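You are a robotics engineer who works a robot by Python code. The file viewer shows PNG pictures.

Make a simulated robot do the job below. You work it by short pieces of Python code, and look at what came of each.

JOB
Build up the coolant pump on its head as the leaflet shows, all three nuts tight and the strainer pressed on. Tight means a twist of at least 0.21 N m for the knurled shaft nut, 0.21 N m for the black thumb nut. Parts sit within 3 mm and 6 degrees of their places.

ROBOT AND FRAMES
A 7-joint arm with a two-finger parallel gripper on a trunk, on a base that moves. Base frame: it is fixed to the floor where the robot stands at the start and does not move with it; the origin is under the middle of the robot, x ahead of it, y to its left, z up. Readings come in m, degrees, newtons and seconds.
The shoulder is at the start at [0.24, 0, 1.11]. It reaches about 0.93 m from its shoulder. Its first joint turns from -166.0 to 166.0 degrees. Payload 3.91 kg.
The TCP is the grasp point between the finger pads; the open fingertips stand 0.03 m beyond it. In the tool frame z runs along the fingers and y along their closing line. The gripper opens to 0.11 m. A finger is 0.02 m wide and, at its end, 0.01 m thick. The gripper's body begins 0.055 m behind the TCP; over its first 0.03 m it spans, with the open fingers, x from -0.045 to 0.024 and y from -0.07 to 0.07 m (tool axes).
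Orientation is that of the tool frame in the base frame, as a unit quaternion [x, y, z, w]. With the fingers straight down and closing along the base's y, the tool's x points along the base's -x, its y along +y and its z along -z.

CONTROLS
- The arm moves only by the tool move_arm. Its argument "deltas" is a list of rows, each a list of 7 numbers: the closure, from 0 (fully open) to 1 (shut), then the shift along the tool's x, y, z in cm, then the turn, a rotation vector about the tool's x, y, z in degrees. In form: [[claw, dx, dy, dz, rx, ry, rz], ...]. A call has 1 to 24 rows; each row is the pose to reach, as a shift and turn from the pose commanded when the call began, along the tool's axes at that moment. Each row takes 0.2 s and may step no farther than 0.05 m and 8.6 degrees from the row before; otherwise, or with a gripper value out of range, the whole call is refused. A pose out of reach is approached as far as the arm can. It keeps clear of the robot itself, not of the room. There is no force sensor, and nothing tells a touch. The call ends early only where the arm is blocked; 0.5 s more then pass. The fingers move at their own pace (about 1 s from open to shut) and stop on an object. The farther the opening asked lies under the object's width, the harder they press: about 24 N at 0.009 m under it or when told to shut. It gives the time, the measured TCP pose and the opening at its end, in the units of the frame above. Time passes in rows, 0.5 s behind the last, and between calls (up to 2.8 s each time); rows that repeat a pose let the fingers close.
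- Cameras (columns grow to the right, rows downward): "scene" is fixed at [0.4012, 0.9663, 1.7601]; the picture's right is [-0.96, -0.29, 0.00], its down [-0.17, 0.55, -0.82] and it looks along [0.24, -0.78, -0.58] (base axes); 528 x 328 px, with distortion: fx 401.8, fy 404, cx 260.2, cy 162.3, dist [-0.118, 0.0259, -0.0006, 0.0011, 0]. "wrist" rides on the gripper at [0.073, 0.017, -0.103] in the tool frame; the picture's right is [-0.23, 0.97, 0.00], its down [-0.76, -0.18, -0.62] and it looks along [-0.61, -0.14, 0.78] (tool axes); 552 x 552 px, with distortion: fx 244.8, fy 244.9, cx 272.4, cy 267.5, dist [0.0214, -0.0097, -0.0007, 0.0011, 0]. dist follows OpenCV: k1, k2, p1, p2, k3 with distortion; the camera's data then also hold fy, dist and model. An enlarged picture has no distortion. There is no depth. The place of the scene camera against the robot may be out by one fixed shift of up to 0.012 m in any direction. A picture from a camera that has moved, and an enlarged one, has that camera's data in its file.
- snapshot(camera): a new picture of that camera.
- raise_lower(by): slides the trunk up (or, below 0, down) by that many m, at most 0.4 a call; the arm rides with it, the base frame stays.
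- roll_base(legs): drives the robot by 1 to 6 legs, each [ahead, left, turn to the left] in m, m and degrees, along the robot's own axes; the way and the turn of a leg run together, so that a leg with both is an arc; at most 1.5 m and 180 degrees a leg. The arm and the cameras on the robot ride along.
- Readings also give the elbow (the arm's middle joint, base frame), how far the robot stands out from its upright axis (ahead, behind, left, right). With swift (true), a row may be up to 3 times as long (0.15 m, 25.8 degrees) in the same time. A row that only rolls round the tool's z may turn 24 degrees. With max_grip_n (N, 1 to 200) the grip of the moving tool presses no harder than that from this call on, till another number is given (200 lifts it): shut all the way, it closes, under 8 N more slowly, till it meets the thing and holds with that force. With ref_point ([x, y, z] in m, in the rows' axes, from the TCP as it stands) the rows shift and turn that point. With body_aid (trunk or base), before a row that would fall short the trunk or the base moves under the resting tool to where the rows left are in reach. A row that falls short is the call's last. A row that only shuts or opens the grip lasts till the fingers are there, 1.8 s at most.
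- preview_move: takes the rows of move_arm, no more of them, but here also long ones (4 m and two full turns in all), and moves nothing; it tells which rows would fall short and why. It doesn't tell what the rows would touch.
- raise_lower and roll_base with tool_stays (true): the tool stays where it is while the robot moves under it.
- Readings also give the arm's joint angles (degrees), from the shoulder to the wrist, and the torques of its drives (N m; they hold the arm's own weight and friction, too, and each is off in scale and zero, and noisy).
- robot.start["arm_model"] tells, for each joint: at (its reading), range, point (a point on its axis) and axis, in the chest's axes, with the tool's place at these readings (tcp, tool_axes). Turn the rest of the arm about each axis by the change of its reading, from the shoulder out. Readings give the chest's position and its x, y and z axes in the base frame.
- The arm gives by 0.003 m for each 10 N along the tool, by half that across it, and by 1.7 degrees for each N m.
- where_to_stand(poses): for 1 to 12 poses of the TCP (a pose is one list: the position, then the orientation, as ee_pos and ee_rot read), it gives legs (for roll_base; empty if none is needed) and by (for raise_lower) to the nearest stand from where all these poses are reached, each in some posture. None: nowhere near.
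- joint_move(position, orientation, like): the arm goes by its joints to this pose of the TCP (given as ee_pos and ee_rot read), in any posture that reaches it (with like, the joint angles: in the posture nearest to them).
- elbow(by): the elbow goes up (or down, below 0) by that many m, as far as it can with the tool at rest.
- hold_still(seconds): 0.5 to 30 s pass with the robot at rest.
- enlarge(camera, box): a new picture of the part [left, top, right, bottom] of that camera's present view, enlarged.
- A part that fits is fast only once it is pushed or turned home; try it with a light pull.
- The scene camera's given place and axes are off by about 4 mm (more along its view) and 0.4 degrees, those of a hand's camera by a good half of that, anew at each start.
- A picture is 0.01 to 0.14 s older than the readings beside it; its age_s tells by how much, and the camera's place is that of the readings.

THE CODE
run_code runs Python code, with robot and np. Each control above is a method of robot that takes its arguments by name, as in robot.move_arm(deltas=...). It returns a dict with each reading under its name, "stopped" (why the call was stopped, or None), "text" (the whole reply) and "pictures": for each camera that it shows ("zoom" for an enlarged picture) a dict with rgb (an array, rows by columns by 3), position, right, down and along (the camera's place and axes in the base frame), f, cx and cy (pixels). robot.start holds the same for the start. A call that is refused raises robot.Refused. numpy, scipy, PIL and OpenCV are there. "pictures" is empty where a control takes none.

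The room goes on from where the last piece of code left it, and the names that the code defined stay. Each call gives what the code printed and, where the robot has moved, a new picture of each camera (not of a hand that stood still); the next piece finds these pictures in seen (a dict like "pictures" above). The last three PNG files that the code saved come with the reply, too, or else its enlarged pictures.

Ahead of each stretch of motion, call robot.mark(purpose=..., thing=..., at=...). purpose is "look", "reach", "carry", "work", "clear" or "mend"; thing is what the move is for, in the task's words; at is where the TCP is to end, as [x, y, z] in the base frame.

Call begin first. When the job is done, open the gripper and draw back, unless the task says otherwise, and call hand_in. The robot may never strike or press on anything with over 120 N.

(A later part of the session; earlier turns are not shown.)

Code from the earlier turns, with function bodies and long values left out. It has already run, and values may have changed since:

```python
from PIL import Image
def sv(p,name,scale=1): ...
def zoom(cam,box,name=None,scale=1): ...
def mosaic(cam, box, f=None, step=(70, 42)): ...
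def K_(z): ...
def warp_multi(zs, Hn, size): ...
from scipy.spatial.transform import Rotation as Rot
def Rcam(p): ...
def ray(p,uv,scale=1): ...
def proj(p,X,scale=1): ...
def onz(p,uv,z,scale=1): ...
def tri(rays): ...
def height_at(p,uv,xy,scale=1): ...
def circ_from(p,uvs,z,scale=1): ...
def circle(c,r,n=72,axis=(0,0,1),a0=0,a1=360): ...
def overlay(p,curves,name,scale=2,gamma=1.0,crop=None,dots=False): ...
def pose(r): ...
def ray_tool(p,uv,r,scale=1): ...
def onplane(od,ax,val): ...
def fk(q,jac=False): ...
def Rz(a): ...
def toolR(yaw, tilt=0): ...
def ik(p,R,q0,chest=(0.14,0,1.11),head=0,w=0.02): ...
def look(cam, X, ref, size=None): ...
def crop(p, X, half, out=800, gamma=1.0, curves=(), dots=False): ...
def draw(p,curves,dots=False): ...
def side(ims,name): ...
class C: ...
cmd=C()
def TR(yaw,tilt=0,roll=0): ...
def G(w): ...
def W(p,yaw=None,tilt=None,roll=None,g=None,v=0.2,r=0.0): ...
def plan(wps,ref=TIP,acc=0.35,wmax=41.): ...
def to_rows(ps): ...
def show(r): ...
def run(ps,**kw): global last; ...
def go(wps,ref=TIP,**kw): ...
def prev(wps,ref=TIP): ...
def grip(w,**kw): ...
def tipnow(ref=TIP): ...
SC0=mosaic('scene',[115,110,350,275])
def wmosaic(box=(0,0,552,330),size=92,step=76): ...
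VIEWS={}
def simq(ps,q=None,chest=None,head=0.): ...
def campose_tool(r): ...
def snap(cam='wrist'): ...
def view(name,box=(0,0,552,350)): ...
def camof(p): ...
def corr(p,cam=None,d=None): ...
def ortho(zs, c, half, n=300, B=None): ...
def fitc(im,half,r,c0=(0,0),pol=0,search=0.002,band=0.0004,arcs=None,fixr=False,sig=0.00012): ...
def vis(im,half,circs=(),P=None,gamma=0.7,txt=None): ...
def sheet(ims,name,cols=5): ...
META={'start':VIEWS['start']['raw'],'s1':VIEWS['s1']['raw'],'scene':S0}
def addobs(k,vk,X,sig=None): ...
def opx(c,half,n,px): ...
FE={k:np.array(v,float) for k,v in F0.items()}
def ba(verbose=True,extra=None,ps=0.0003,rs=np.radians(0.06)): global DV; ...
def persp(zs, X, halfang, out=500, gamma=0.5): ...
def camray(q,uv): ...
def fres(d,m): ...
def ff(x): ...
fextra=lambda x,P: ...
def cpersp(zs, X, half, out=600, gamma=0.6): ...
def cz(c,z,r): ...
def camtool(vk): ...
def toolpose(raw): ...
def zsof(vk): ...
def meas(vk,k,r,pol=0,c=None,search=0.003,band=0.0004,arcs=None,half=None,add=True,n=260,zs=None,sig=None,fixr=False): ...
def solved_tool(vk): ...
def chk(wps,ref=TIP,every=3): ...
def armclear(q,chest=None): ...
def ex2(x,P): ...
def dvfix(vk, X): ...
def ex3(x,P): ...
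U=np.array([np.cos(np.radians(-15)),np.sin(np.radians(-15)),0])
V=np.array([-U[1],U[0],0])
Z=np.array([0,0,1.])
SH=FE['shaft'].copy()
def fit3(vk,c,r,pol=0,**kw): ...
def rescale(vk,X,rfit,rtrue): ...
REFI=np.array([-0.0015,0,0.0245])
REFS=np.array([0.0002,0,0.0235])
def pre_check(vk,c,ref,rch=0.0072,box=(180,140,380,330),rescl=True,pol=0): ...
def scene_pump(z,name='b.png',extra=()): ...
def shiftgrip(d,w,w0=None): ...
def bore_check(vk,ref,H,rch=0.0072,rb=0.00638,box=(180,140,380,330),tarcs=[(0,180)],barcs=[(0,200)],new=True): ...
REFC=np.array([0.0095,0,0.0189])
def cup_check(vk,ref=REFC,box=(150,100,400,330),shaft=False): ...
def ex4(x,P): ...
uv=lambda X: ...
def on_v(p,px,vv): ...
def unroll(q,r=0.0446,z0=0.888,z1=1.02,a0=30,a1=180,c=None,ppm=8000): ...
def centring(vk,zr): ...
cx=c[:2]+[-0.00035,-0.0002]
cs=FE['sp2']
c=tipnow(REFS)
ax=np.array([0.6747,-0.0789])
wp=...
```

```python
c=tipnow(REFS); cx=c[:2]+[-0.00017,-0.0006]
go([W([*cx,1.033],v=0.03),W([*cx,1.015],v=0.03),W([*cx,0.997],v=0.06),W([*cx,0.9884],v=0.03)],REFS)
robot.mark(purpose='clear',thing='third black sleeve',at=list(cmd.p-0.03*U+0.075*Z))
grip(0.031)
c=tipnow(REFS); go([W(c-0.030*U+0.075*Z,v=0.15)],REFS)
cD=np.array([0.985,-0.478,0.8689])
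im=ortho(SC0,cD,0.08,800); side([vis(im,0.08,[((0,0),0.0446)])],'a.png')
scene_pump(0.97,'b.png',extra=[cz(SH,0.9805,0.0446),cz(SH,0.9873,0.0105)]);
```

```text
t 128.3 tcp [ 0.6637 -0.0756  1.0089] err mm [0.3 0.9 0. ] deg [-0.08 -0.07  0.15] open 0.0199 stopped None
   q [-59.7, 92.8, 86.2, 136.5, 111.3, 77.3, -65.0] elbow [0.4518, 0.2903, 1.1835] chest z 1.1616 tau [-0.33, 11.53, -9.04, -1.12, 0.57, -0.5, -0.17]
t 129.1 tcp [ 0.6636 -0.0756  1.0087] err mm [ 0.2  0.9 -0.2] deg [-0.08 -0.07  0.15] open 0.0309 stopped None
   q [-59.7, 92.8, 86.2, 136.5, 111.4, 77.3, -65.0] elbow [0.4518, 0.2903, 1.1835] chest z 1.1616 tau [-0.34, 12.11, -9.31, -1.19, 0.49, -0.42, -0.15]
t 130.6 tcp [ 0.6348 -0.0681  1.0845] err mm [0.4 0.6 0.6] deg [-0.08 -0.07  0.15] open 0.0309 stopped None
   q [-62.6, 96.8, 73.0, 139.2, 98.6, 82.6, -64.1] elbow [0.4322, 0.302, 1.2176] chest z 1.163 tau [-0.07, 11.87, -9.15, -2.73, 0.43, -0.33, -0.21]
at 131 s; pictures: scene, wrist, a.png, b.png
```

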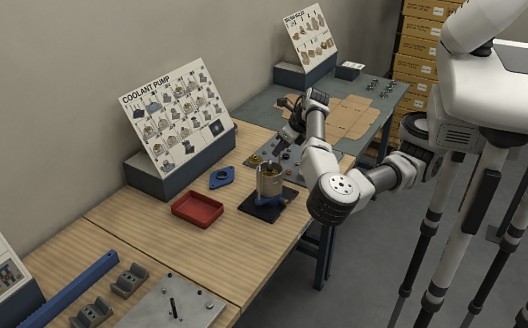

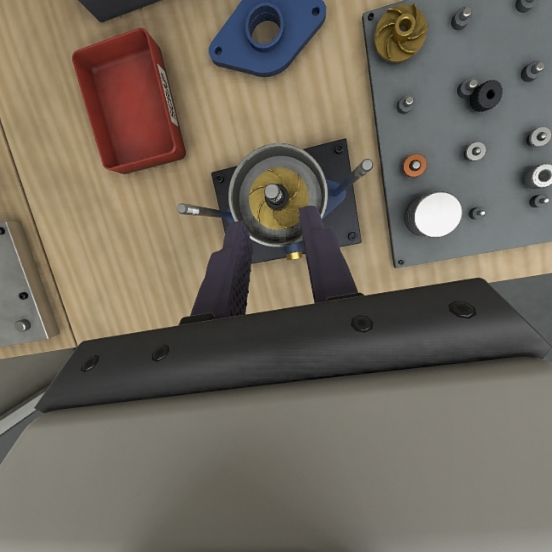

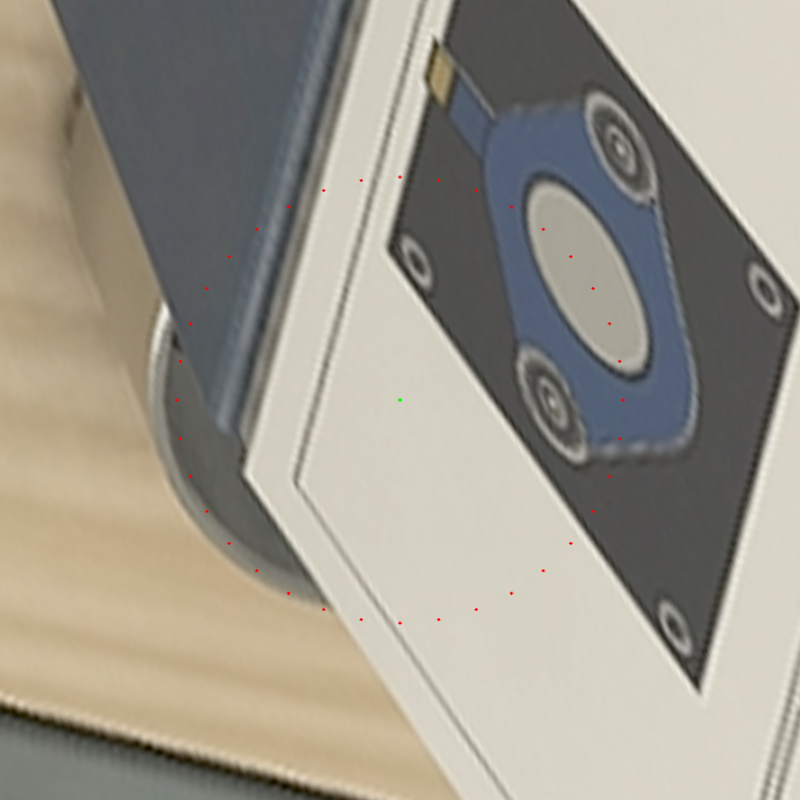

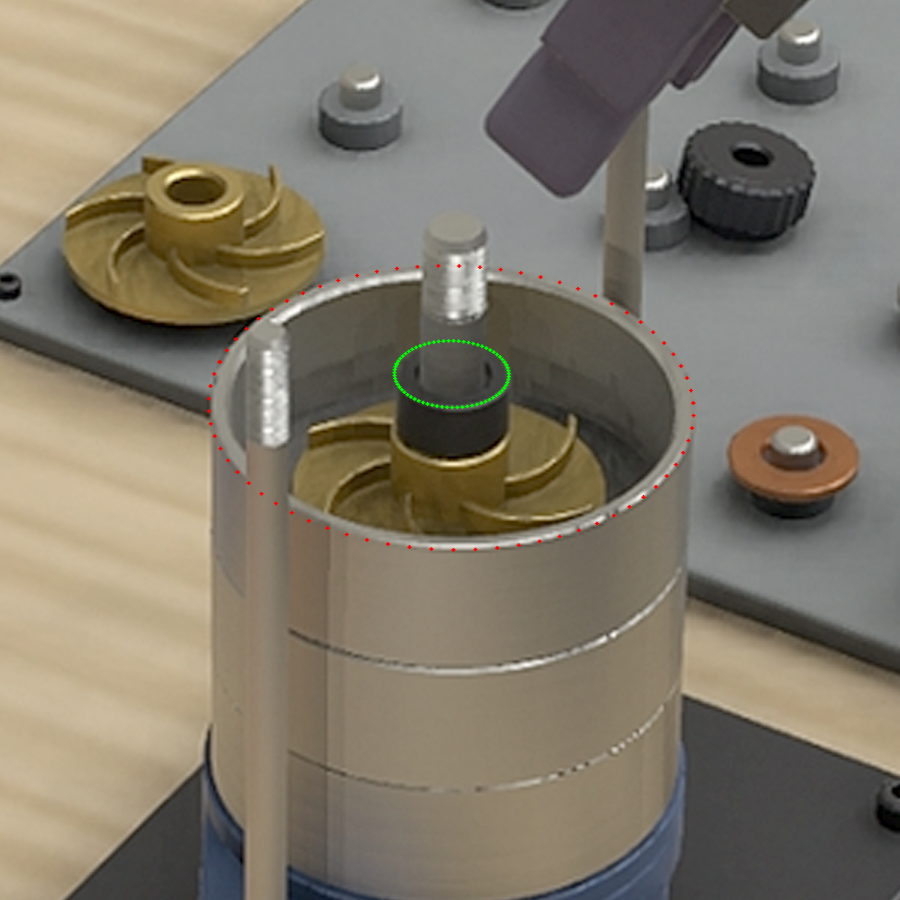

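```python
FE['cupD']=np.array([0.979,-0.475,0.8689])
robot.mark(purpose='reach',thing='fourth stage cup',at=list(FE['cupD']-TR(380,29)@REFC))
pb,Rb=cmd.p.copy(),cmd.R.copy()
r=robot.roll_base(legs=[[0.079,-0.079,-30]]); last=r; print(r['text'])
```

```text
clock: 132.6
ee_pos: [0.5706, -0.4692, 1.0847]
ee_rot: [0.895, -0.367, 0.232, 0.096]
opening: 0.0309
joint angles: [-62.6, 96.9, 73.0, 139.2, 98.6, 82.6, -64.2]
joint torques: [-0.56, 11.09, -8.98, -2.55, 0.51, -0.54, -0.11]
elbow: [0.5809, -0.0527, 1.2165]
trunk travel left (down, up): [-0.679, 0.003]
robot x, y, heading: [0.0583, -0.0921, -29.8]
stands out: [0.662, 0.34, 0.364, 0.34]
chest position: [0.1763, -0.1638, 1.1639]
chest axes: [[0.8675, -0.4974, 0.0002], [0.4974, 0.8675, -0.0007], [0.0002, 0.0007, 1.0]]
at 133 s; pictures: scene, wrist
```

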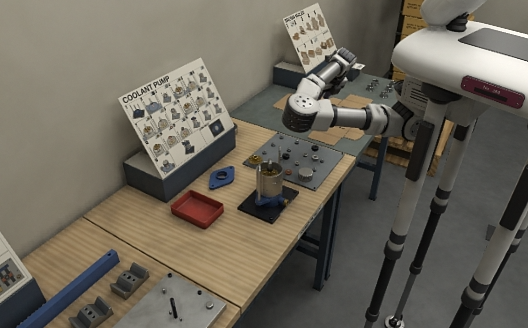

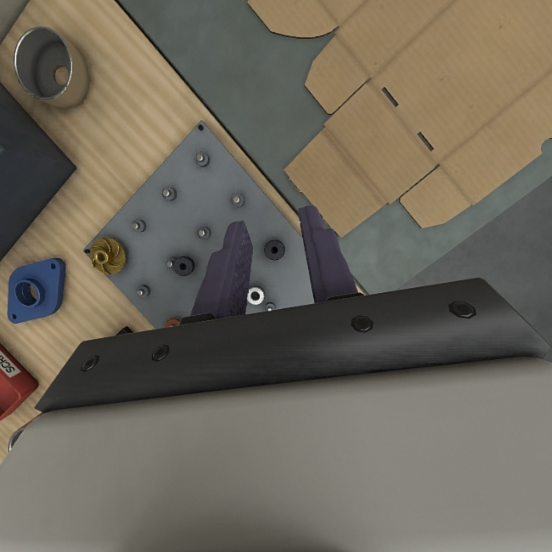

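```python
HEAD=-29.83
pred=Rz(HEAD)@(pb-np.array([0.140,-0.0003,0]))+np.array([0.1763,-0.1638,0]); 
v=view('b1'); META['b1']=v['raw']; p,R=toolpose(v['raw'])
print(pred,pose(last)[0],p)
cmd.p=(pred+pose(last)[0]+p)/3; cmd.yaw=345+HEAD; cmd.R=TR(cmd.yaw,29); show(last); print(np.degrees(Rot.from_matrix(R@cmd.R.T).as_rotvec()))
ims=[]
for k,r_ in(('imp1',0.0072),('kn',0.0073),('tn1',0.0052),('covR',0.0053),('covL',0.0053)):
    ims.append(meas('b1',k,r_,0,add=False,search=0.004)); print(k,(meas.last[0]-FE[k])*1e3,meas.last[1:])
sheet(ims,'a.png',5)
X,rr,f_,im=fit3('b1',FE['cupD'],0.0415,0,n=700,search=0.006); print(X,rr,f_,uv(X))
cb=corr(v['raw']); print('stand corner',uv(onz(cb,(76,168),0.9366)))
side([im,cpersp(v['zs'],[0.95,-0.42,0.88],0.12,700)['rgb']],'b.png')
```

```text
[ 0.5711 -0.4691  1.0839] [ 0.5706 -0.4692  1.0847] [ 0.5702 -0.4697  1.0833]
t 132.6 tcp [ 0.5706 -0.4692  1.0847] err mm [-0.   0.1  0.7] deg [-0.13 -0.01  0.21] open 0.0309 stopped None
   q [-62.6, 96.9, 73.0, 139.2, 98.6, 82.6, -64.2] elbow [0.5809, -0.0527, 1.2165] chest z 1.1639 tau [-0.56, 11.09, -8.98, -2.55, 0.51, -0.54, -0.11]
[-0.2316  0.118   0.1797]
imp1 [-2.7583 -1.2048  0.    ] (np.float64(0.0071560287751981835), 0.9111111111111111)
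kn [-1.783  -0.8461  0.    ] (np.float64(0.007156527167129761), 1.0)
tn1 [-1.5296 -1.1415  0.    ] (np.float64(0.005178346265931707), 1.0)
covR [-3.1771 -1.4339  0.    ] (np.float64(0.005367777711770799), 0.7111111111111111)
covL [-3.386  -2.0041  0.    ] (np.float64(0.005386327760548105), 0.8)
[ 0.9738 -0.4741  0.8689] 0.0414463007631313 0.3888888888888889 [ 1.0633 -0.2059  0.8689]
stand corner [ 0.8911 -0.1777  0.9366]
at 133 s; pictures: a.png, b.png
```

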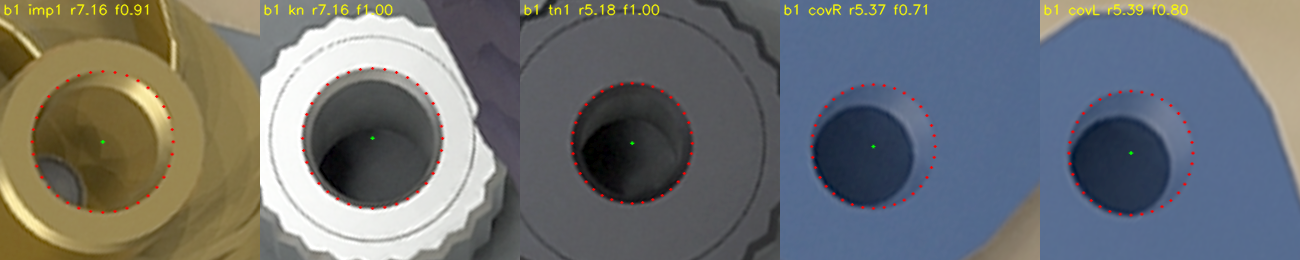

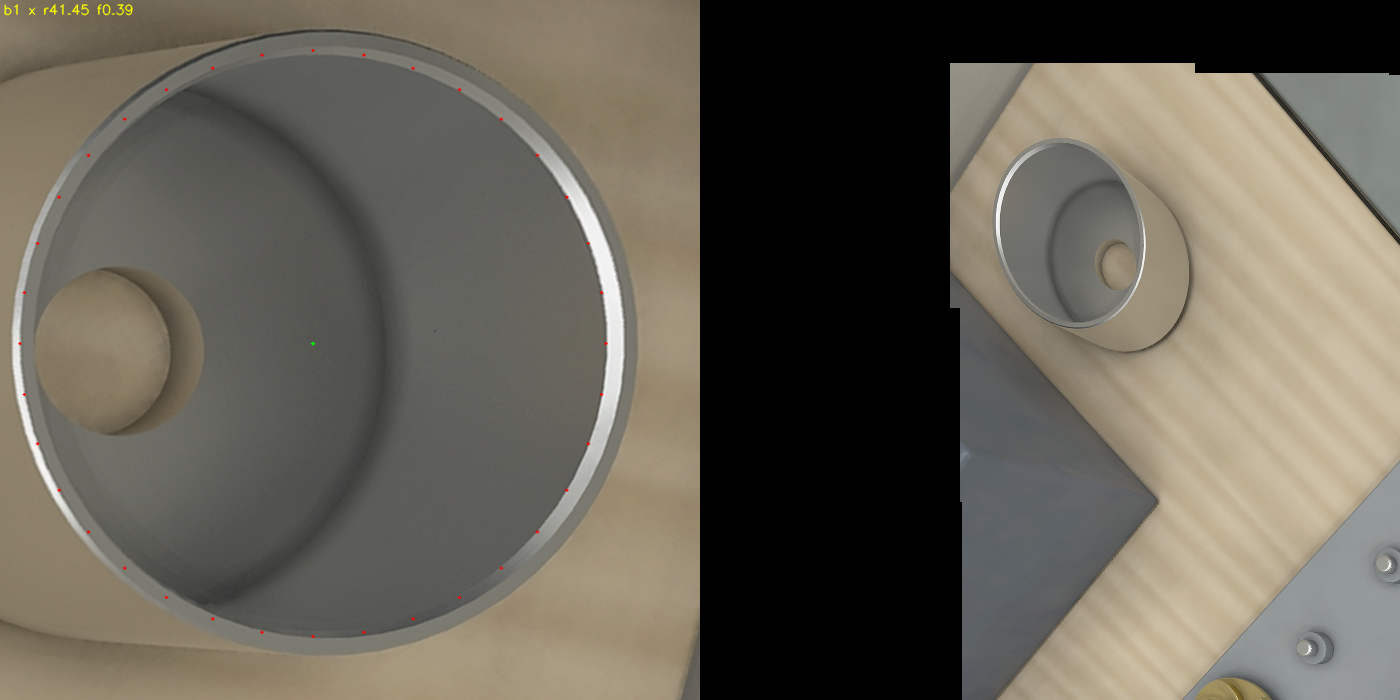

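```python
cc=np.array([0.9785,-0.4742,0.8689]); FE['cupD']=cc
wp=[W(cc+[-0.03,-0.012,0.085],g=G(0.106),yaw=378,r=0.03),W(cc+[0,0,0.05],yaw=380,v=0.12,r=0.008),W(cc+[0,0,0.030],v=0.08)]
chk(wp,REFC); go(wp,REFC)
v=view('c4'); META['c4']=v['raw']; p,R=toolpose(v['raw']); cr=p+R@REFC
Xh,rh,fh,i1=fit3('c4',cc-[0,0,0.027],0.01303,0,n=450,search=0.004,band=0.0003)
print(Xh,rh,fh,'need',(Xh+[0,0,0.027]-cr)*1e3,(rescale('c4',Xh,rh,0.01303)+[0,0,0.027]-cr)*1e3); side([i1],'a.png')
```

```text
0 [ 0.577 -0.47   1.082] [-62.  97.  74. 138.  99.  83. -64.] [ 0.581 -0.05   1.217] clear 0.213
3 [ 0.663 -0.475  1.053] [-60.  96.  82. 127. 107.  83. -71.] [ 0.59  -0.066  1.209] clear 0.192
6 [ 0.773 -0.481  1.017] [-52.  95.  89. 107. 113.  83. -78.] [ 0.608 -0.11   1.193] clear 0.165
9 [ 0.885 -0.489  0.981] [-40.  92.  93.  79. 117.  83. -81.] [ 0.623 -0.184  1.172] clear 0.148
12 [ 0.959 -0.481  0.934] [-30.  87.  94.  53. 118.  77. -77.] [ 0.623 -0.249  1.145] clear 0.158
14 [ 0.962 -0.48   0.911] [-29.  86.  95.  51. 119.  75. -77.] [ 0.621 -0.254  1.133] clear 0.153
15 rows: every row is in reach
t 136.4 tcp [ 0.9617 -0.48    0.9117] err mm [-0.4  0.2  0.9] deg [-0.18 -0.09  0.06] open 0.106 stopped None
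   q [-29.4, 85.6, 95.3, 51.6, 118.7, 75.4, -77.8] elbow [0.6224, -0.2543, 1.1332] chest z 1.1642 tau [-0.46, 23.72, -8.13, -0.46, 0.54, -0.26, -0.13]
[ 0.9784 -0.4736  0.8419] 0.013068850067885843 1.0 need [  0.1238   0.1881 -30.1218] [  0.1304   0.1414 -29.5532]
at 136 s; pictures: scene, wrist, a.png
```

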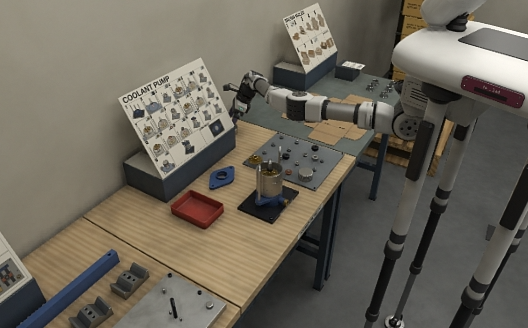

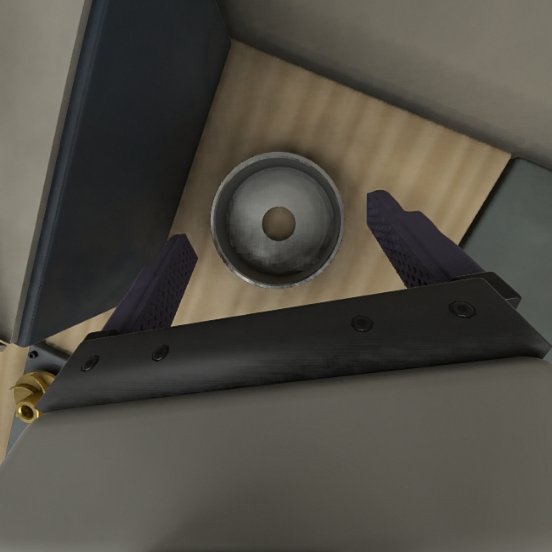

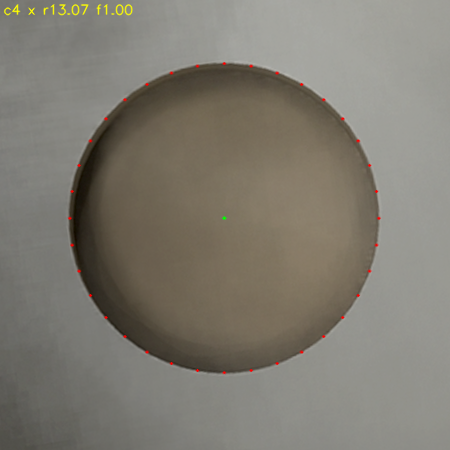

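```python
go([W(tipnow(REFC)+[0.0001,0.0001,-0.0297],v=0.07)],REFC)
grip(0.074)
robot.mark(purpose='carry',thing='fourth stage cup',at=list(np.array([*SH[:2],1.0085])-TR(345,29)@REFC))
c=tipnow(REFC); ax=np.array([0.6750,-0.0790])
wp=[W(c+[0,0,0.035],v=0.15,r=0.02),W(0.87*U-0.215*V+1.02*Z,yaw=372,r=0.05),W(0.72*U-0.03*V+1.078*Z,yaw=352,r=0.05),W([*ax,1.078],yaw=345,r=0.015),W([*ax,1.058],v=0.08)]
chk(wp,REFC); go(wp,REFC)
Xh,Xs,cr=cup_check('p16',shaft=True)
```

```text
t 137.6 tcp [ 0.9616 -0.4799  0.8818] err mm [-0.6  0.2  0.7] deg [-0.05 -0.18  0.08] open 0.106 stopped None
   q [-28.5, 83.3, 96.3, 49.7, 119.8, 73.0, -78.2] elbow [0.6173, -0.2594, 1.1168] chest z 1.1642 tau [-0.22, 22.97, -7.73, -0.6, 0.56, -0.37, -0.2]
t 138.6 tcp [ 0.9616 -0.4799  0.8817] err mm [-0.6  0.2  0.6] deg [-0.02 -0.18 -0.02] open 0.0887 stopped None
   q [-28.5, 83.3, 96.3, 49.7, 119.8, 73.0, -78.2] elbow [0.6196, -0.2609, 1.1171] chest z 1.1642 tau [-0.46, 23.42, -7.7, -0.33, 0.58, -0.38, -0.22]
0 [ 0.962 -0.48   0.888] [-28.  84.  96.  50. 119.  73. -78.] [ 0.619 -0.258  1.121] clear 0.150
3 [ 0.907 -0.468  0.949] [-39.  89.  95.  73. 118.  82. -85.] [ 0.624 -0.19   1.157] clear 0.136
6 [ 0.809 -0.446  1.007] [-50.  94.  90. 100. 115.  90. -93.] [ 0.611 -0.122  1.192] clear 0.162
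9 [ 0.739 -0.371  1.049] [-67.  97.  84. 121. 110.  91. -89.] [ 0.568 -0.027  1.213] clear 0.195
12 [ 0.694 -0.268  1.076] [-89.  96.  76. 134. 104.  87. -72.] [0.474 0.076 1.209] clear 0.230
15 [ 0.665 -0.157  1.09 ] [-111.   90.   70.  137.   96.   83.  -45.] [0.352 0.136 1.175] clear 0.252
18 [ 0.658 -0.075  1.076] [-122.   84.   71.  133.   93.   82.  -24.] [0.281 0.146 1.139] clear 0.259
19 [ 0.658 -0.074  1.07 ] [-123.   84.   72.  133.   94.   81.  -24.] [0.279 0.146 1.135] clear 0.253
20 rows: every row is in reach
t 143.6 tcp [ 0.6572 -0.0758  1.0687] err mm [-0.9 -1.3 -1.2] deg [0.13 0.27 0.43] open 0.0887 stopped None
   q [-117.1, 69.9, 64.4, 133.1, 101.0, 96.0, -22.9] elbow [0.3091, 0.1265, 1.0574] chest z 1.1659 tau [-0.18, 13.36, -10.04, 0.14, 0.34, -1.08, -0.22]
hole [ 0.6743 -0.0795  1.0304] 0.013062363519338972 0.9444444444444444 rim [ 0.6743 -0.0797  1.0574] 0.04096244036854029 0.8222222222222222 need [ 0.1312 -0.0681  0.    ] by size [ 0.1147 -0.1041  0.3991]
shaft [ 0.675  -0.0795  1.0177] 0.7571428571428571 offset [  0.7131   0.0084 -12.6254]
at 144 s; pictures: scene, wrist, a.png
```

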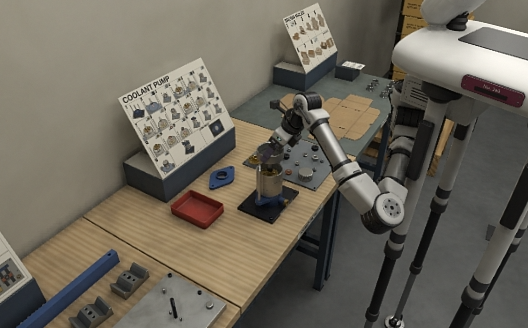

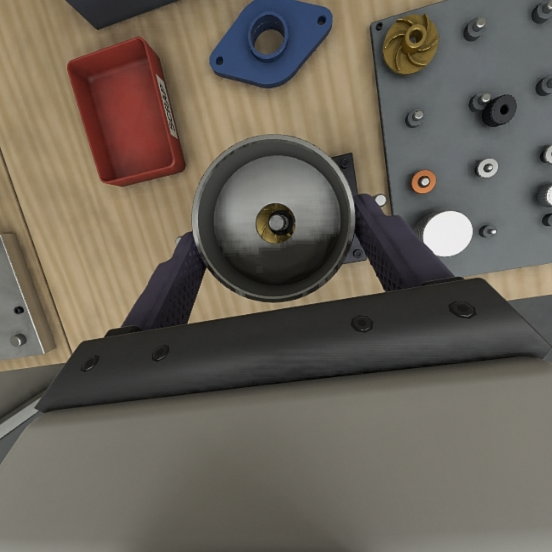

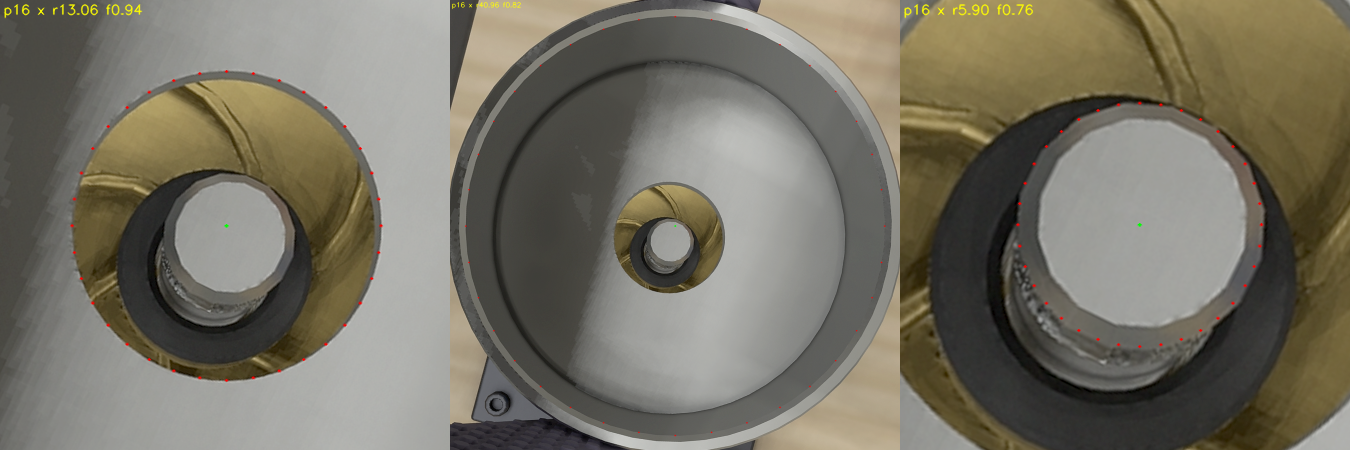

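```python
c=tipnow(REFC); cx=c[:2]+[0.0006,-0.0002]
go([W([*cx,1.045],v=0.05),W([*cx,1.0145],v=0.06)],REFC)
v=view('p17',(150,100,400,330)); META['p17']=v['raw']; centring('p17',1.0145)
```

```text
t 145.0 tcp [ 0.6588 -0.0755  1.0266] err mm [ 0.1 -0.8  0.2] deg [-0.37  0.08 -0.05] open 0.0887 stopped None
   q [-117.6, 60.7, 67.1, 134.2, 108.7, 98.5, -18.7] elbow [0.3073, 0.1016, 0.9981] chest z 1.1621 tau [-0.28, 12.91, -9.47, 1.52, 0.19, -1.11, -0.17]
hole-shaft U,V 0.7441058365141572 -0.9458863950729121 rim-shaft 0.7431824772060698 -1.0009877431558314 hand-shaft 0.4210019447117391 -0.7723921342202041 r 0.013099541074307799 0.041148789469824414 0.005030344858668882 1.0 0.7888888888888889 1.0
at 145 s; pictures: scene, wrist, 946_zoom.png, 947_zoom.png, 948_zoom.png
```

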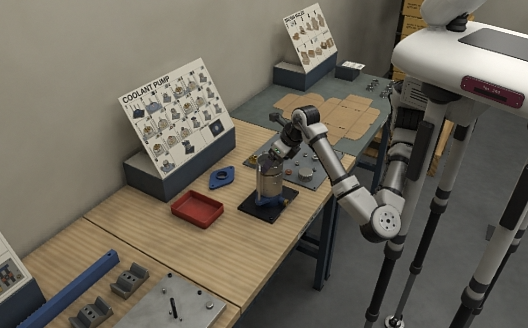

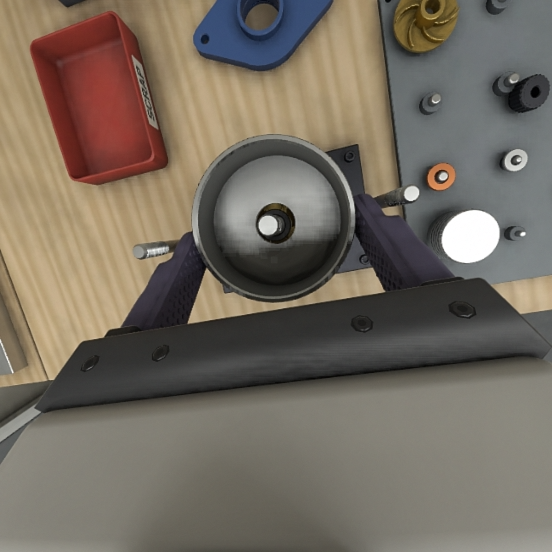

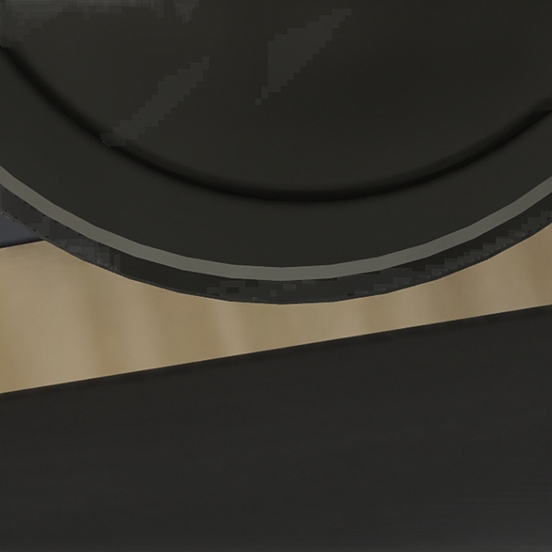

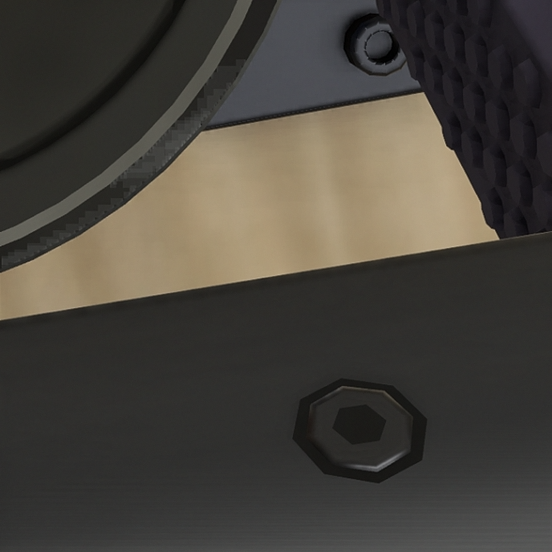

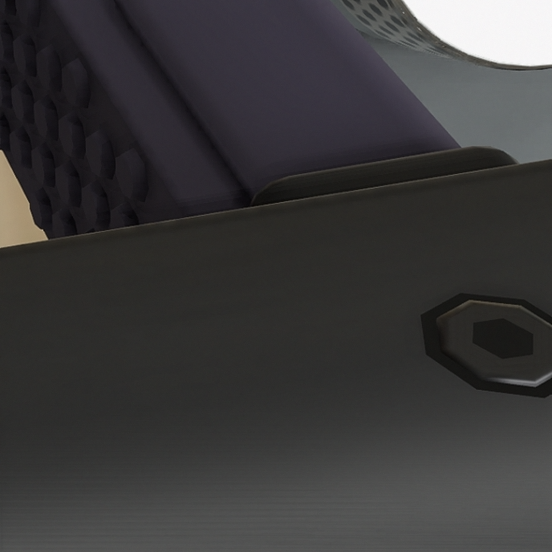

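```python
c=tipnow(REFC)-0.0007*U+0.0009*V
go([W(c-0.0015*Z,v=0.02),W([*c[:2],1.0070],v=0.02)],REFC)
v=view('p18',(150,100,400,330)); META['p18']=v['raw']; centring('p18',1.0085)
q=scene_pump(0.96,'b.png',extra=[cz(SH,1.0085,0.0446)]); Image.fromarray(unroll(q,z1=1.02)).save('c.png')
```

```text
t 146.0 tcp [ 0.6565 -0.0749  1.0192] err mm [-1.8 -1.3  0.3] deg [-0.14 -0.09 -0.12] open 0.0887 stopped None
   q [-117.7, 58.1, 67.1, 134.6, 110.8, 99.7, -17.3] elbow [0.3079, 0.0959, 0.9896] chest z 1.165 tau [-0.69, 11.33, -7.2, 0.63, -0.06, -0.44, -0.15]
hole-shaft U,V -0.6419071888610725 -0.05938908264550695 rim-shaft -0.6401016273063441 -0.22318477904386053 hand-shaft -0.9406416010215108 0.031715319323768094 r 0.013036612042592509 0.040887120756633887 0.005000123798662325 0.9428571428571428 0.7666666666666667 1.0
at 146 s; pictures: scene, wrist, b.png, c.png
```

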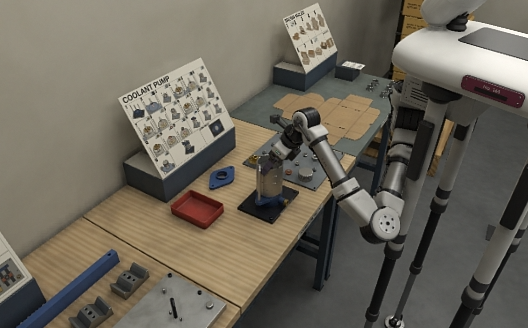

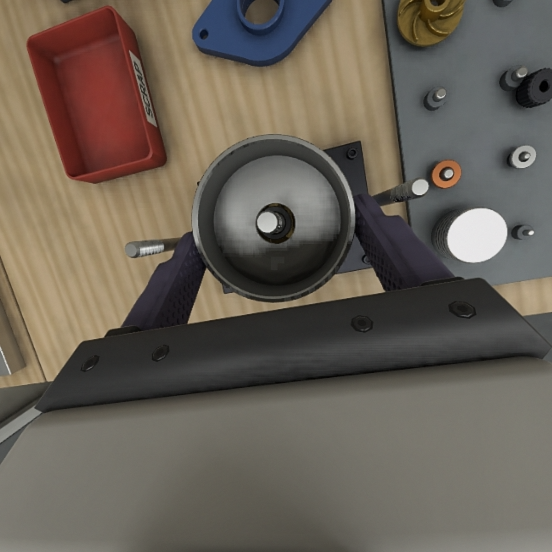

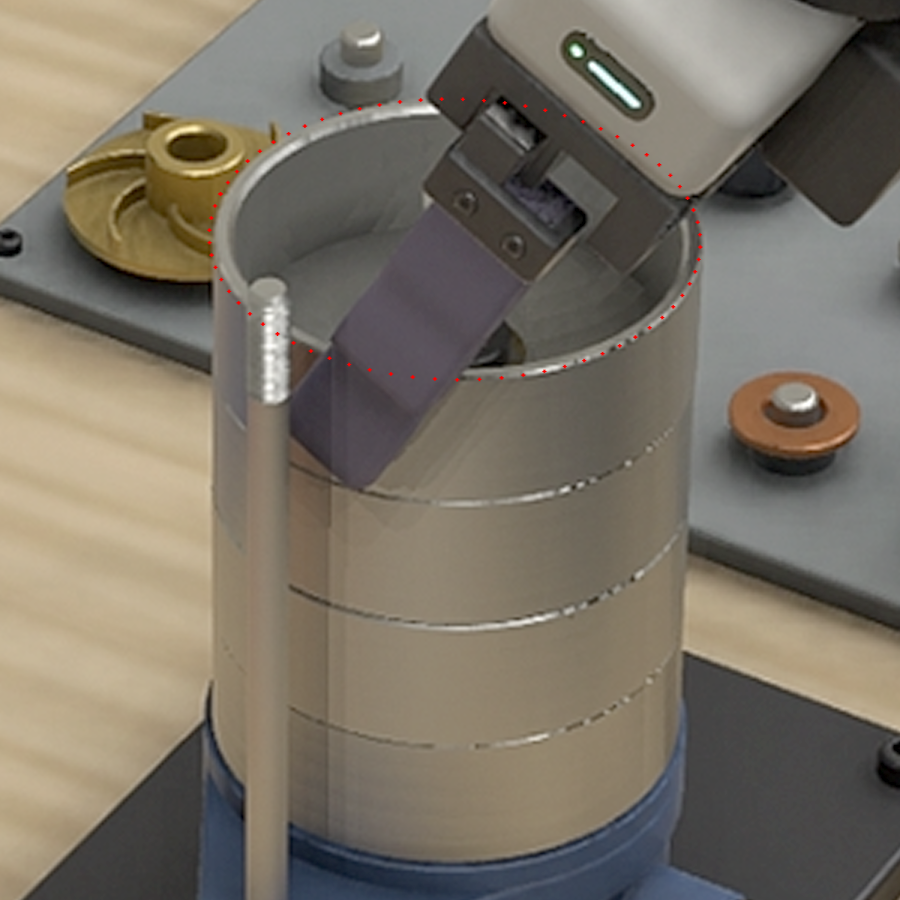

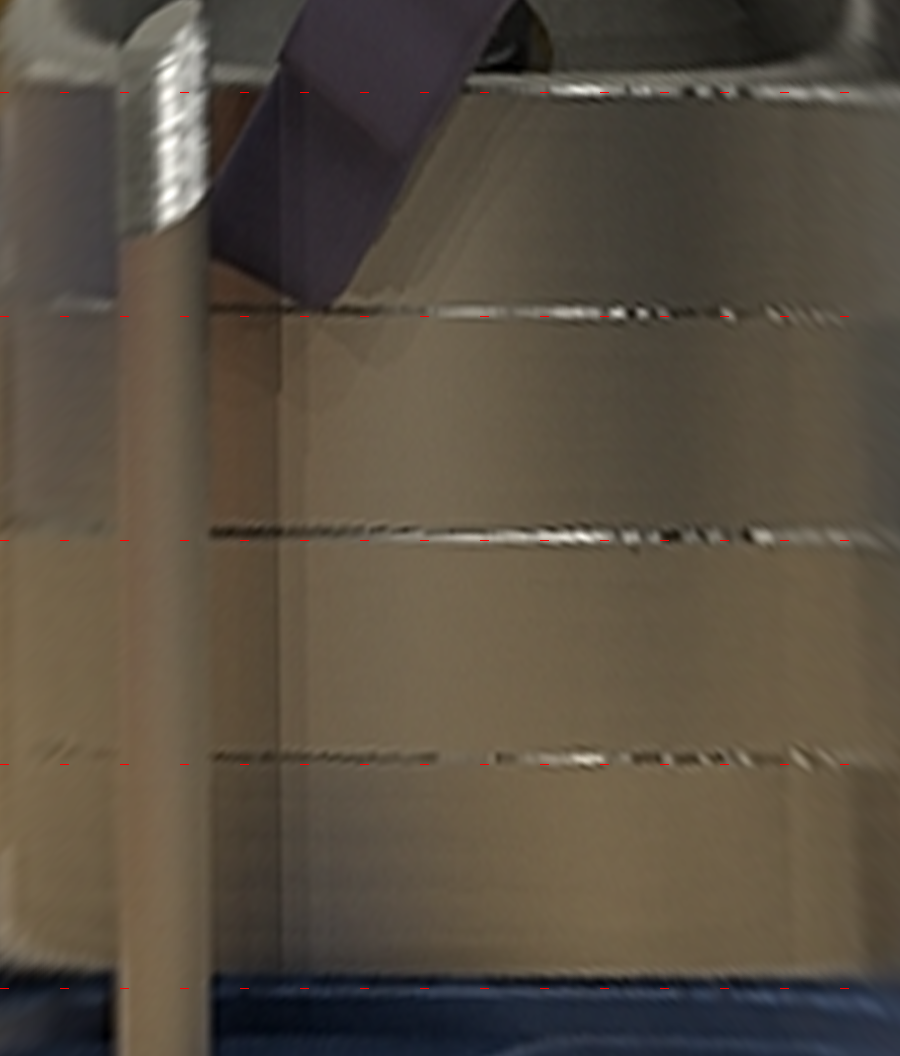

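```python
robot.mark(purpose='clear',thing='fourth stage cup',at=list(cmd.p-0.033*U+0.065*Z))
grip(0.0945)
c=tipnow(REFC); go([W(c-0.020*U+0.034*Z,v=0.1,r=0.01),W(c-0.030*U-0.01*V+0.072*Z,v=0.15,g=G(0.085))],REFC)
d=np.array([0.010,-0.045,0])-np.array([0.055,-0.094,0]); th=np.radians(29.8)
leg=Rz(-(HEAD+14.9))@d/np.sinc(th/2/np.pi); print(leg)
robot.mark(purpose='reach',thing='fourth impeller',at=list(FE['imp1']-TR(380,29)@REFI))
r=robot.roll_base(legs=[[float(leg[0]),float(leg[1]),29.8]],tool_stays=True); last=r; print(r['text']); show(r)
```

```text
t 146.7 tcp [ 0.6579 -0.0737  1.0198] err mm [-0.4 -0.1  0.9] deg [-0.14 -0.06 -0.1 ] open 0.0944 stopped None
   q [-117.8, 58.0, 67.2, 134.6, 111.0, 99.7, -17.2] elbow [0.3079, 0.0959, 0.9896] chest z 1.1648 tau [-0.57, 11.22, -7.62, 1.74, 0.21, -0.78, -0.14]
t 148.4 tcp [ 0.626  -0.0761  1.0905] err mm [-0.7 -0.6 -0.4] deg [-0.07 -0.21  0.03] open 0.086 stopped None
   q [-116.7, 66.0, 56.8, 137.0, 98.0, 103.4, -23.6] elbow [0.3129, 0.1193, 1.0363] chest z 1.1646 tau [-0.55, 11.93, -7.4, -0.71, 0.21, -0.72, -0.11]
[-0.0567  0.0362  0.    ]
clock: 153.1
ee_pos: [0.6254, -0.0775, 1.0899]
ee_rot: [0.961, -0.123, 0.247, 0.031]
opening: 0.086
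joint angles: [-65.1, 81.5, 65.0, 142.4, 100.9, 97.4, -57.0]
joint torques: [-0.48, 12.25, -8.43, -2.0, 0.43, -0.39, -0.19]
elbow: [0.431, 0.2638, 1.1276]
trunk travel left (down, up): [-0.681, 0.001]
robot x, y, heading: [0.0147, -0.0436, -0.1]
stands out: [0.651, 0.34, 0.381, 0.34]
chest position: [0.1493, -0.0471, 1.1651]
chest axes: [[1.0, -0.0013, -0.0002], [0.0013, 1.0, 0.0004], [0.0002, -0.0004, 1.0]]
t 153.1 tcp [ 0.6254 -0.0775  1.0899] err mm [-1.3 -2.  -1. ] deg [0.11 0.16 0.43] open 0.086 stopped None
   q [-65.1, 81.5, 65.0, 142.4, 100.9, 97.4, -57.0] elbow [0.431, 0.2638, 1.1276] chest z 1.1651 tau [-0.48, 12.25, -8.43, -2.0, 0.43, -0.39, -0.19]
at 153 s; pictures: scene, wrist
```

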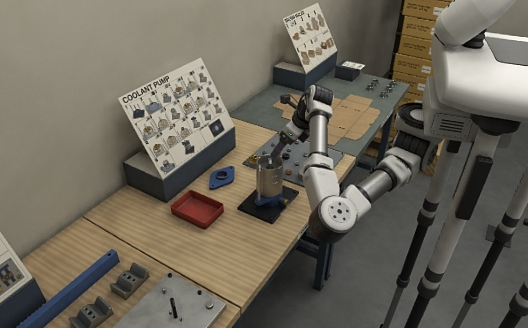

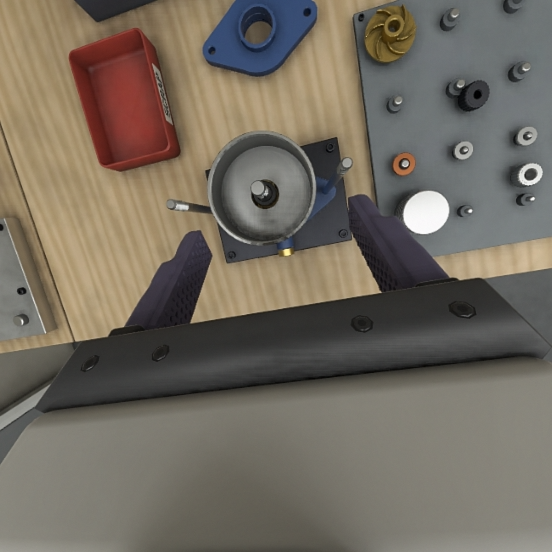

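```python
HEAD=-0.07
r=robot.elbow(by=0.18); last=r; show(r)
v=view('b2'); META['b2']=v['raw']; p,R=toolpose(v['raw']); print((p-cmd.p)*1e3,np.degrees(Rot.from_matrix(R@cmd.R.T).as_rotvec()))
ims=[]
for k,r_,pol in(('rodL',0.003,-1),('rodR',0.003,-1),('shaft',0.00495,-1),('imp1',0.0072,0),('kn',0.0072,0),('covR',0.0054,0),('covL',0.0054,0),('cu',0.0033,0),('w2',0.0016,0),('w1',0.0016,0)):
    ims.append(meas('b2',k,r_,pol,add=False,search=0.003,band=0.0003)); print(k,(meas.last[0]-FE[k])*1e3,meas.last[1:])
sheet(ims,'a.png',5)
side([cpersp(v['zs'],[0.68,-0.345,0.857],0.03,700,0.5)['rgb'],cpersp(VIEWS['s5']['zs'],[0.68,-0.345,0.857],0.03,700,0.5)['rgb']],'b.png')
```

```text
t 154.5 tcp [ 0.6249 -0.0775  1.0903] err mm [-1.8 -2.  -0.6] deg [0.11 0.16 0.43] open 0.086 stopped None
   q [-75.7, 110.7, 74.5, 142.4, 90.4, 66.6, -60.2] elbow [0.366, 0.2683, 1.3017] chest z 1.1654 tau [-0.78, 9.46, -8.13, -3.97, 0.38, -0.47, -0.12]
[-1.0097 -2.3722  0.6272] [-0.0061  0.1046  0.3008]
rodL [-0.4157 -0.1651  0.    ] (np.float64(0.0029765985500634583), 1.0)
rodR [-0.8881 -1.0165  0.    ] (np.float64(0.003021640474417752), 1.0)
shaft [-0.7833 -0.6826  0.    ] (np.float64(0.005003807700091716), 1.0)
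imp1 [-1.0977 -1.5826  0.    ] (np.float64(0.007230853635317247), 0.9222222222222223)
kn [-1.8816 -1.5408  0.    ] (np.float64(0.007238407104940558), 0.9777777777777777)
covR [-1.009  -1.3193  0.    ] (np.float64(0.005452464336574635), 0.8666666666666667)
covL [-0.7699 -1.0513  0.    ] (np.float64(0.005458958278475587), 0.9666666666666667)
cu [-1.5524 -1.292   0.    ] (np.float64(0.003365266311258111), 0.9333333333333333)
w2 [-1.4819 -1.5836  0.    ] (np.float64(0.0016186889781902938), 0.9111111111111111)
w1 [-1.5342 -1.8891  0.    ] (np.float64(0.0016166228789127979), 0.8444444444444444)
at 155 s; pictures: scene, wrist, a.png, b.png
```

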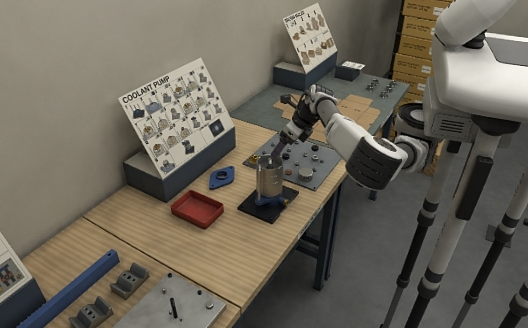

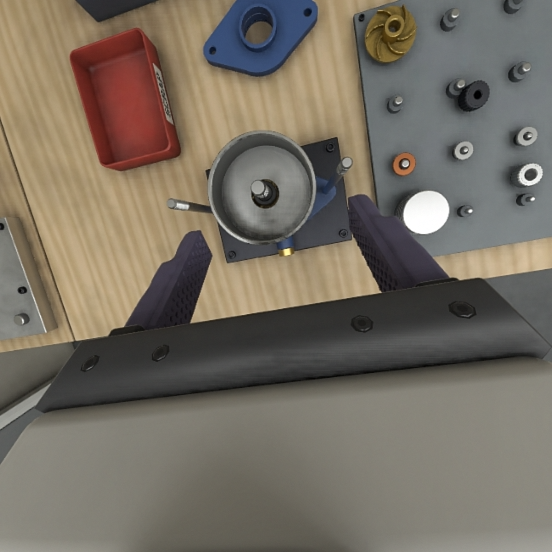

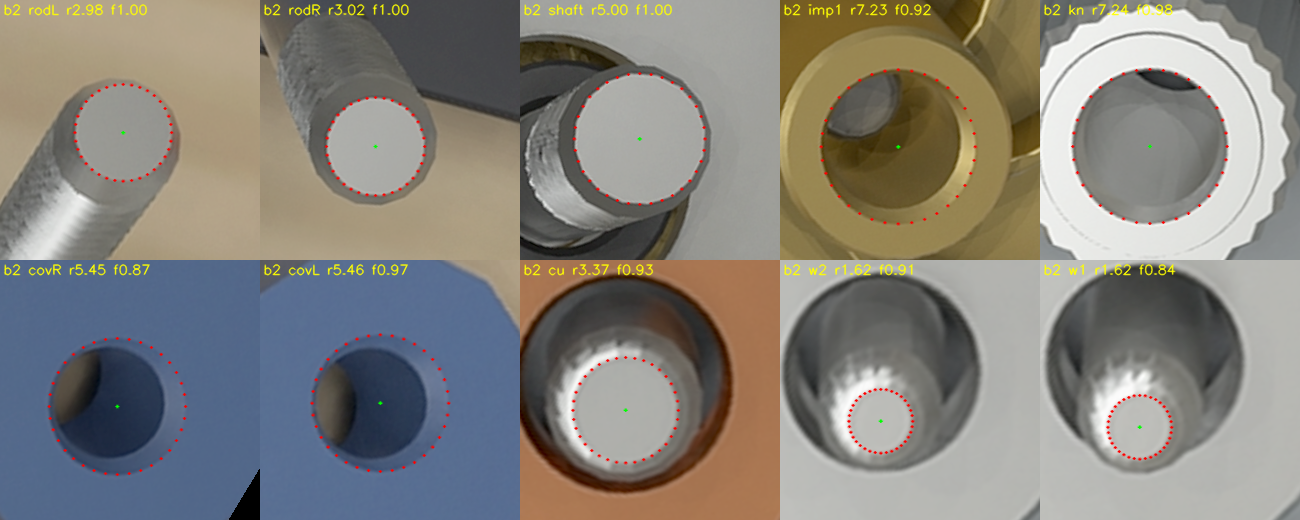

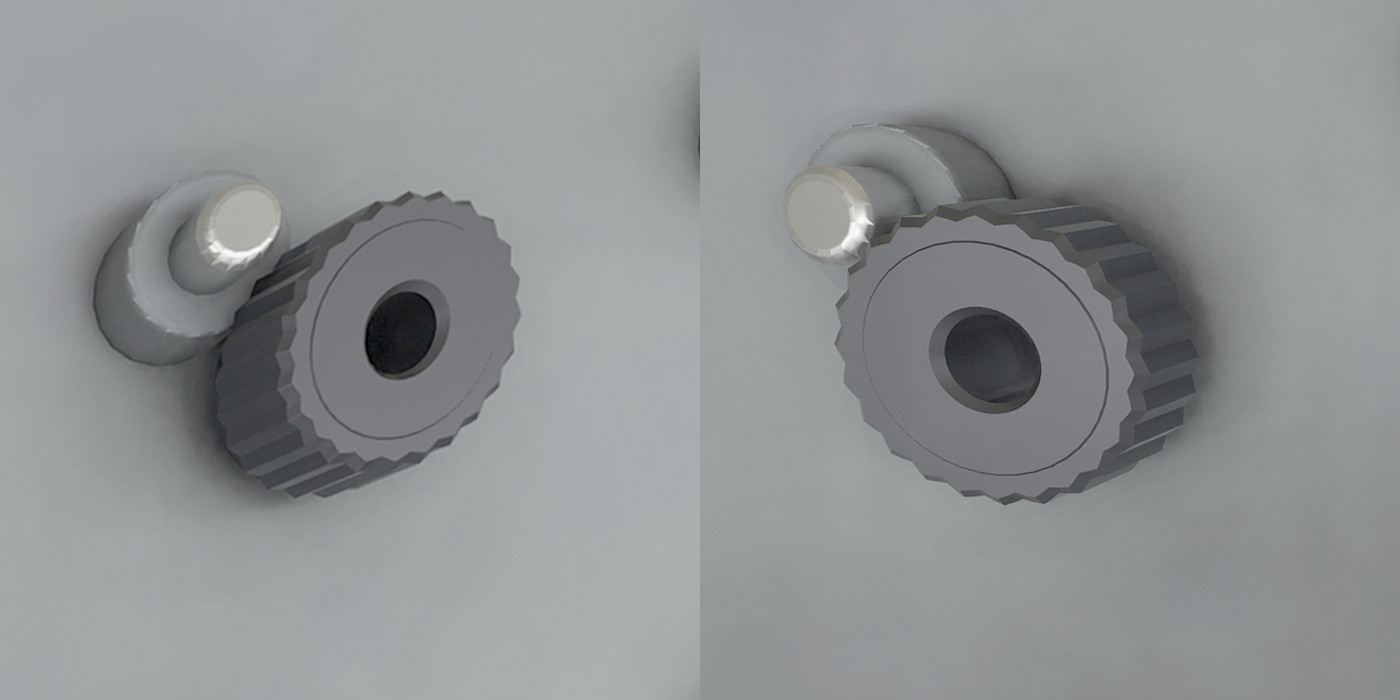

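```python
cmd.p=cmd.p+np.array([-0.0007,-0.0018,-0.0002]); cmd.yaw+=0.35; cmd.R=TR(cmd.yaw,29)
c=tipnow(REFI); ci=FE['imp1']
wp=[W([0.66,-0.25,1.045],yaw=360,g=G(0.05),r=0.05),W(ci+[0,0,0.055],yaw=385,g=G(0.035),r=0.025),W(ci+[0,0,0.015],v=0.1),W(ci+[0,0,0.0012],v=0.05)]
chk(wp,REFI,every=2)
```

```text
0 [ 0.627 -0.084  1.09 ] [-74. 111.  75. 142.  91.  67. -62.] [0.372 0.263 1.304] clear 0.280
2 [ 0.634 -0.137  1.083] [-62. 116.  79. 140.  94.  68. -77.] [0.432 0.219 1.328] clear 0.259
4 [ 0.645 -0.215  1.071] [-42. 120.  87. 133.  96.  72. -95.] [0.502 0.136 1.347] clear 0.253
6 [ 0.688 -0.262  1.032] [ -27.  118.   99.  122.   99.   75. -106.] [0.551 0.065 1.328] clear 0.223
8 [ 0.746 -0.279  0.98 ] [ -17.  112.  108.  108.  103.   76. -112.] [0.582 0.021 1.288] clear 0.180
10 [ 0.781 -0.29   0.929] [ -11.  105.  113.   97.  105.   76. -115.] [ 0.599 -0.011  1.248] clear 0.143
12 [ 0.781 -0.29   0.901] [ -10.  103.  115.   96.  108.   75. -116.] [ 0.603 -0.016  1.231] clear 0.123
13 [ 0.781 -0.29   0.894] [ -10.  102.  116.   96.  108.   74. -116.] [ 0.604 -0.017  1.227] clear 0.118
14 rows: every row is in reach
at 155 s; pictures: scene, wrist
```

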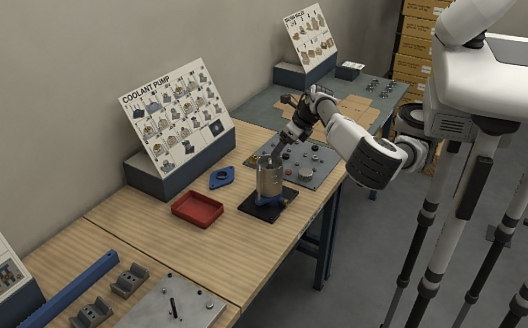

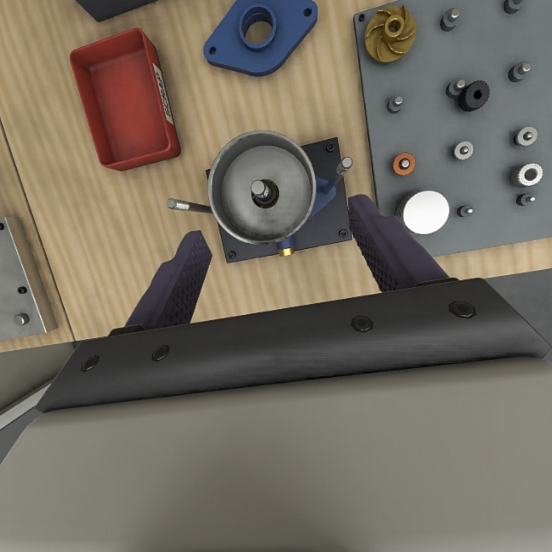

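```python
go(wp,REFI)
d=pre_check('i4',ci,REFI,box=(0,60,552,350))
```

```text
t 157.8 tcp [ 0.78   -0.2893  0.8943] err mm [-1.3  0.9 -0.1] deg [-0.05 -0.08  0.15] open 0.0359 stopped None
   q [-13.4, 94.2, 107.4, 96.5, 115.6, 82.5, -113.4] elbow [0.6094, 0.0055, 1.1816] chest z 1.165 tau [-0.51, 17.44, -9.86, -0.97, 0.46, 0.01, -0.17]
[ 0.79   -0.285   0.8711] 7.267 1.0 need [ 0.6096 -0.3136 -1.2717] by size [ 0.6943 -0.4287  0.0763]
at 158 s; pictures: scene, wrist, a.png
```

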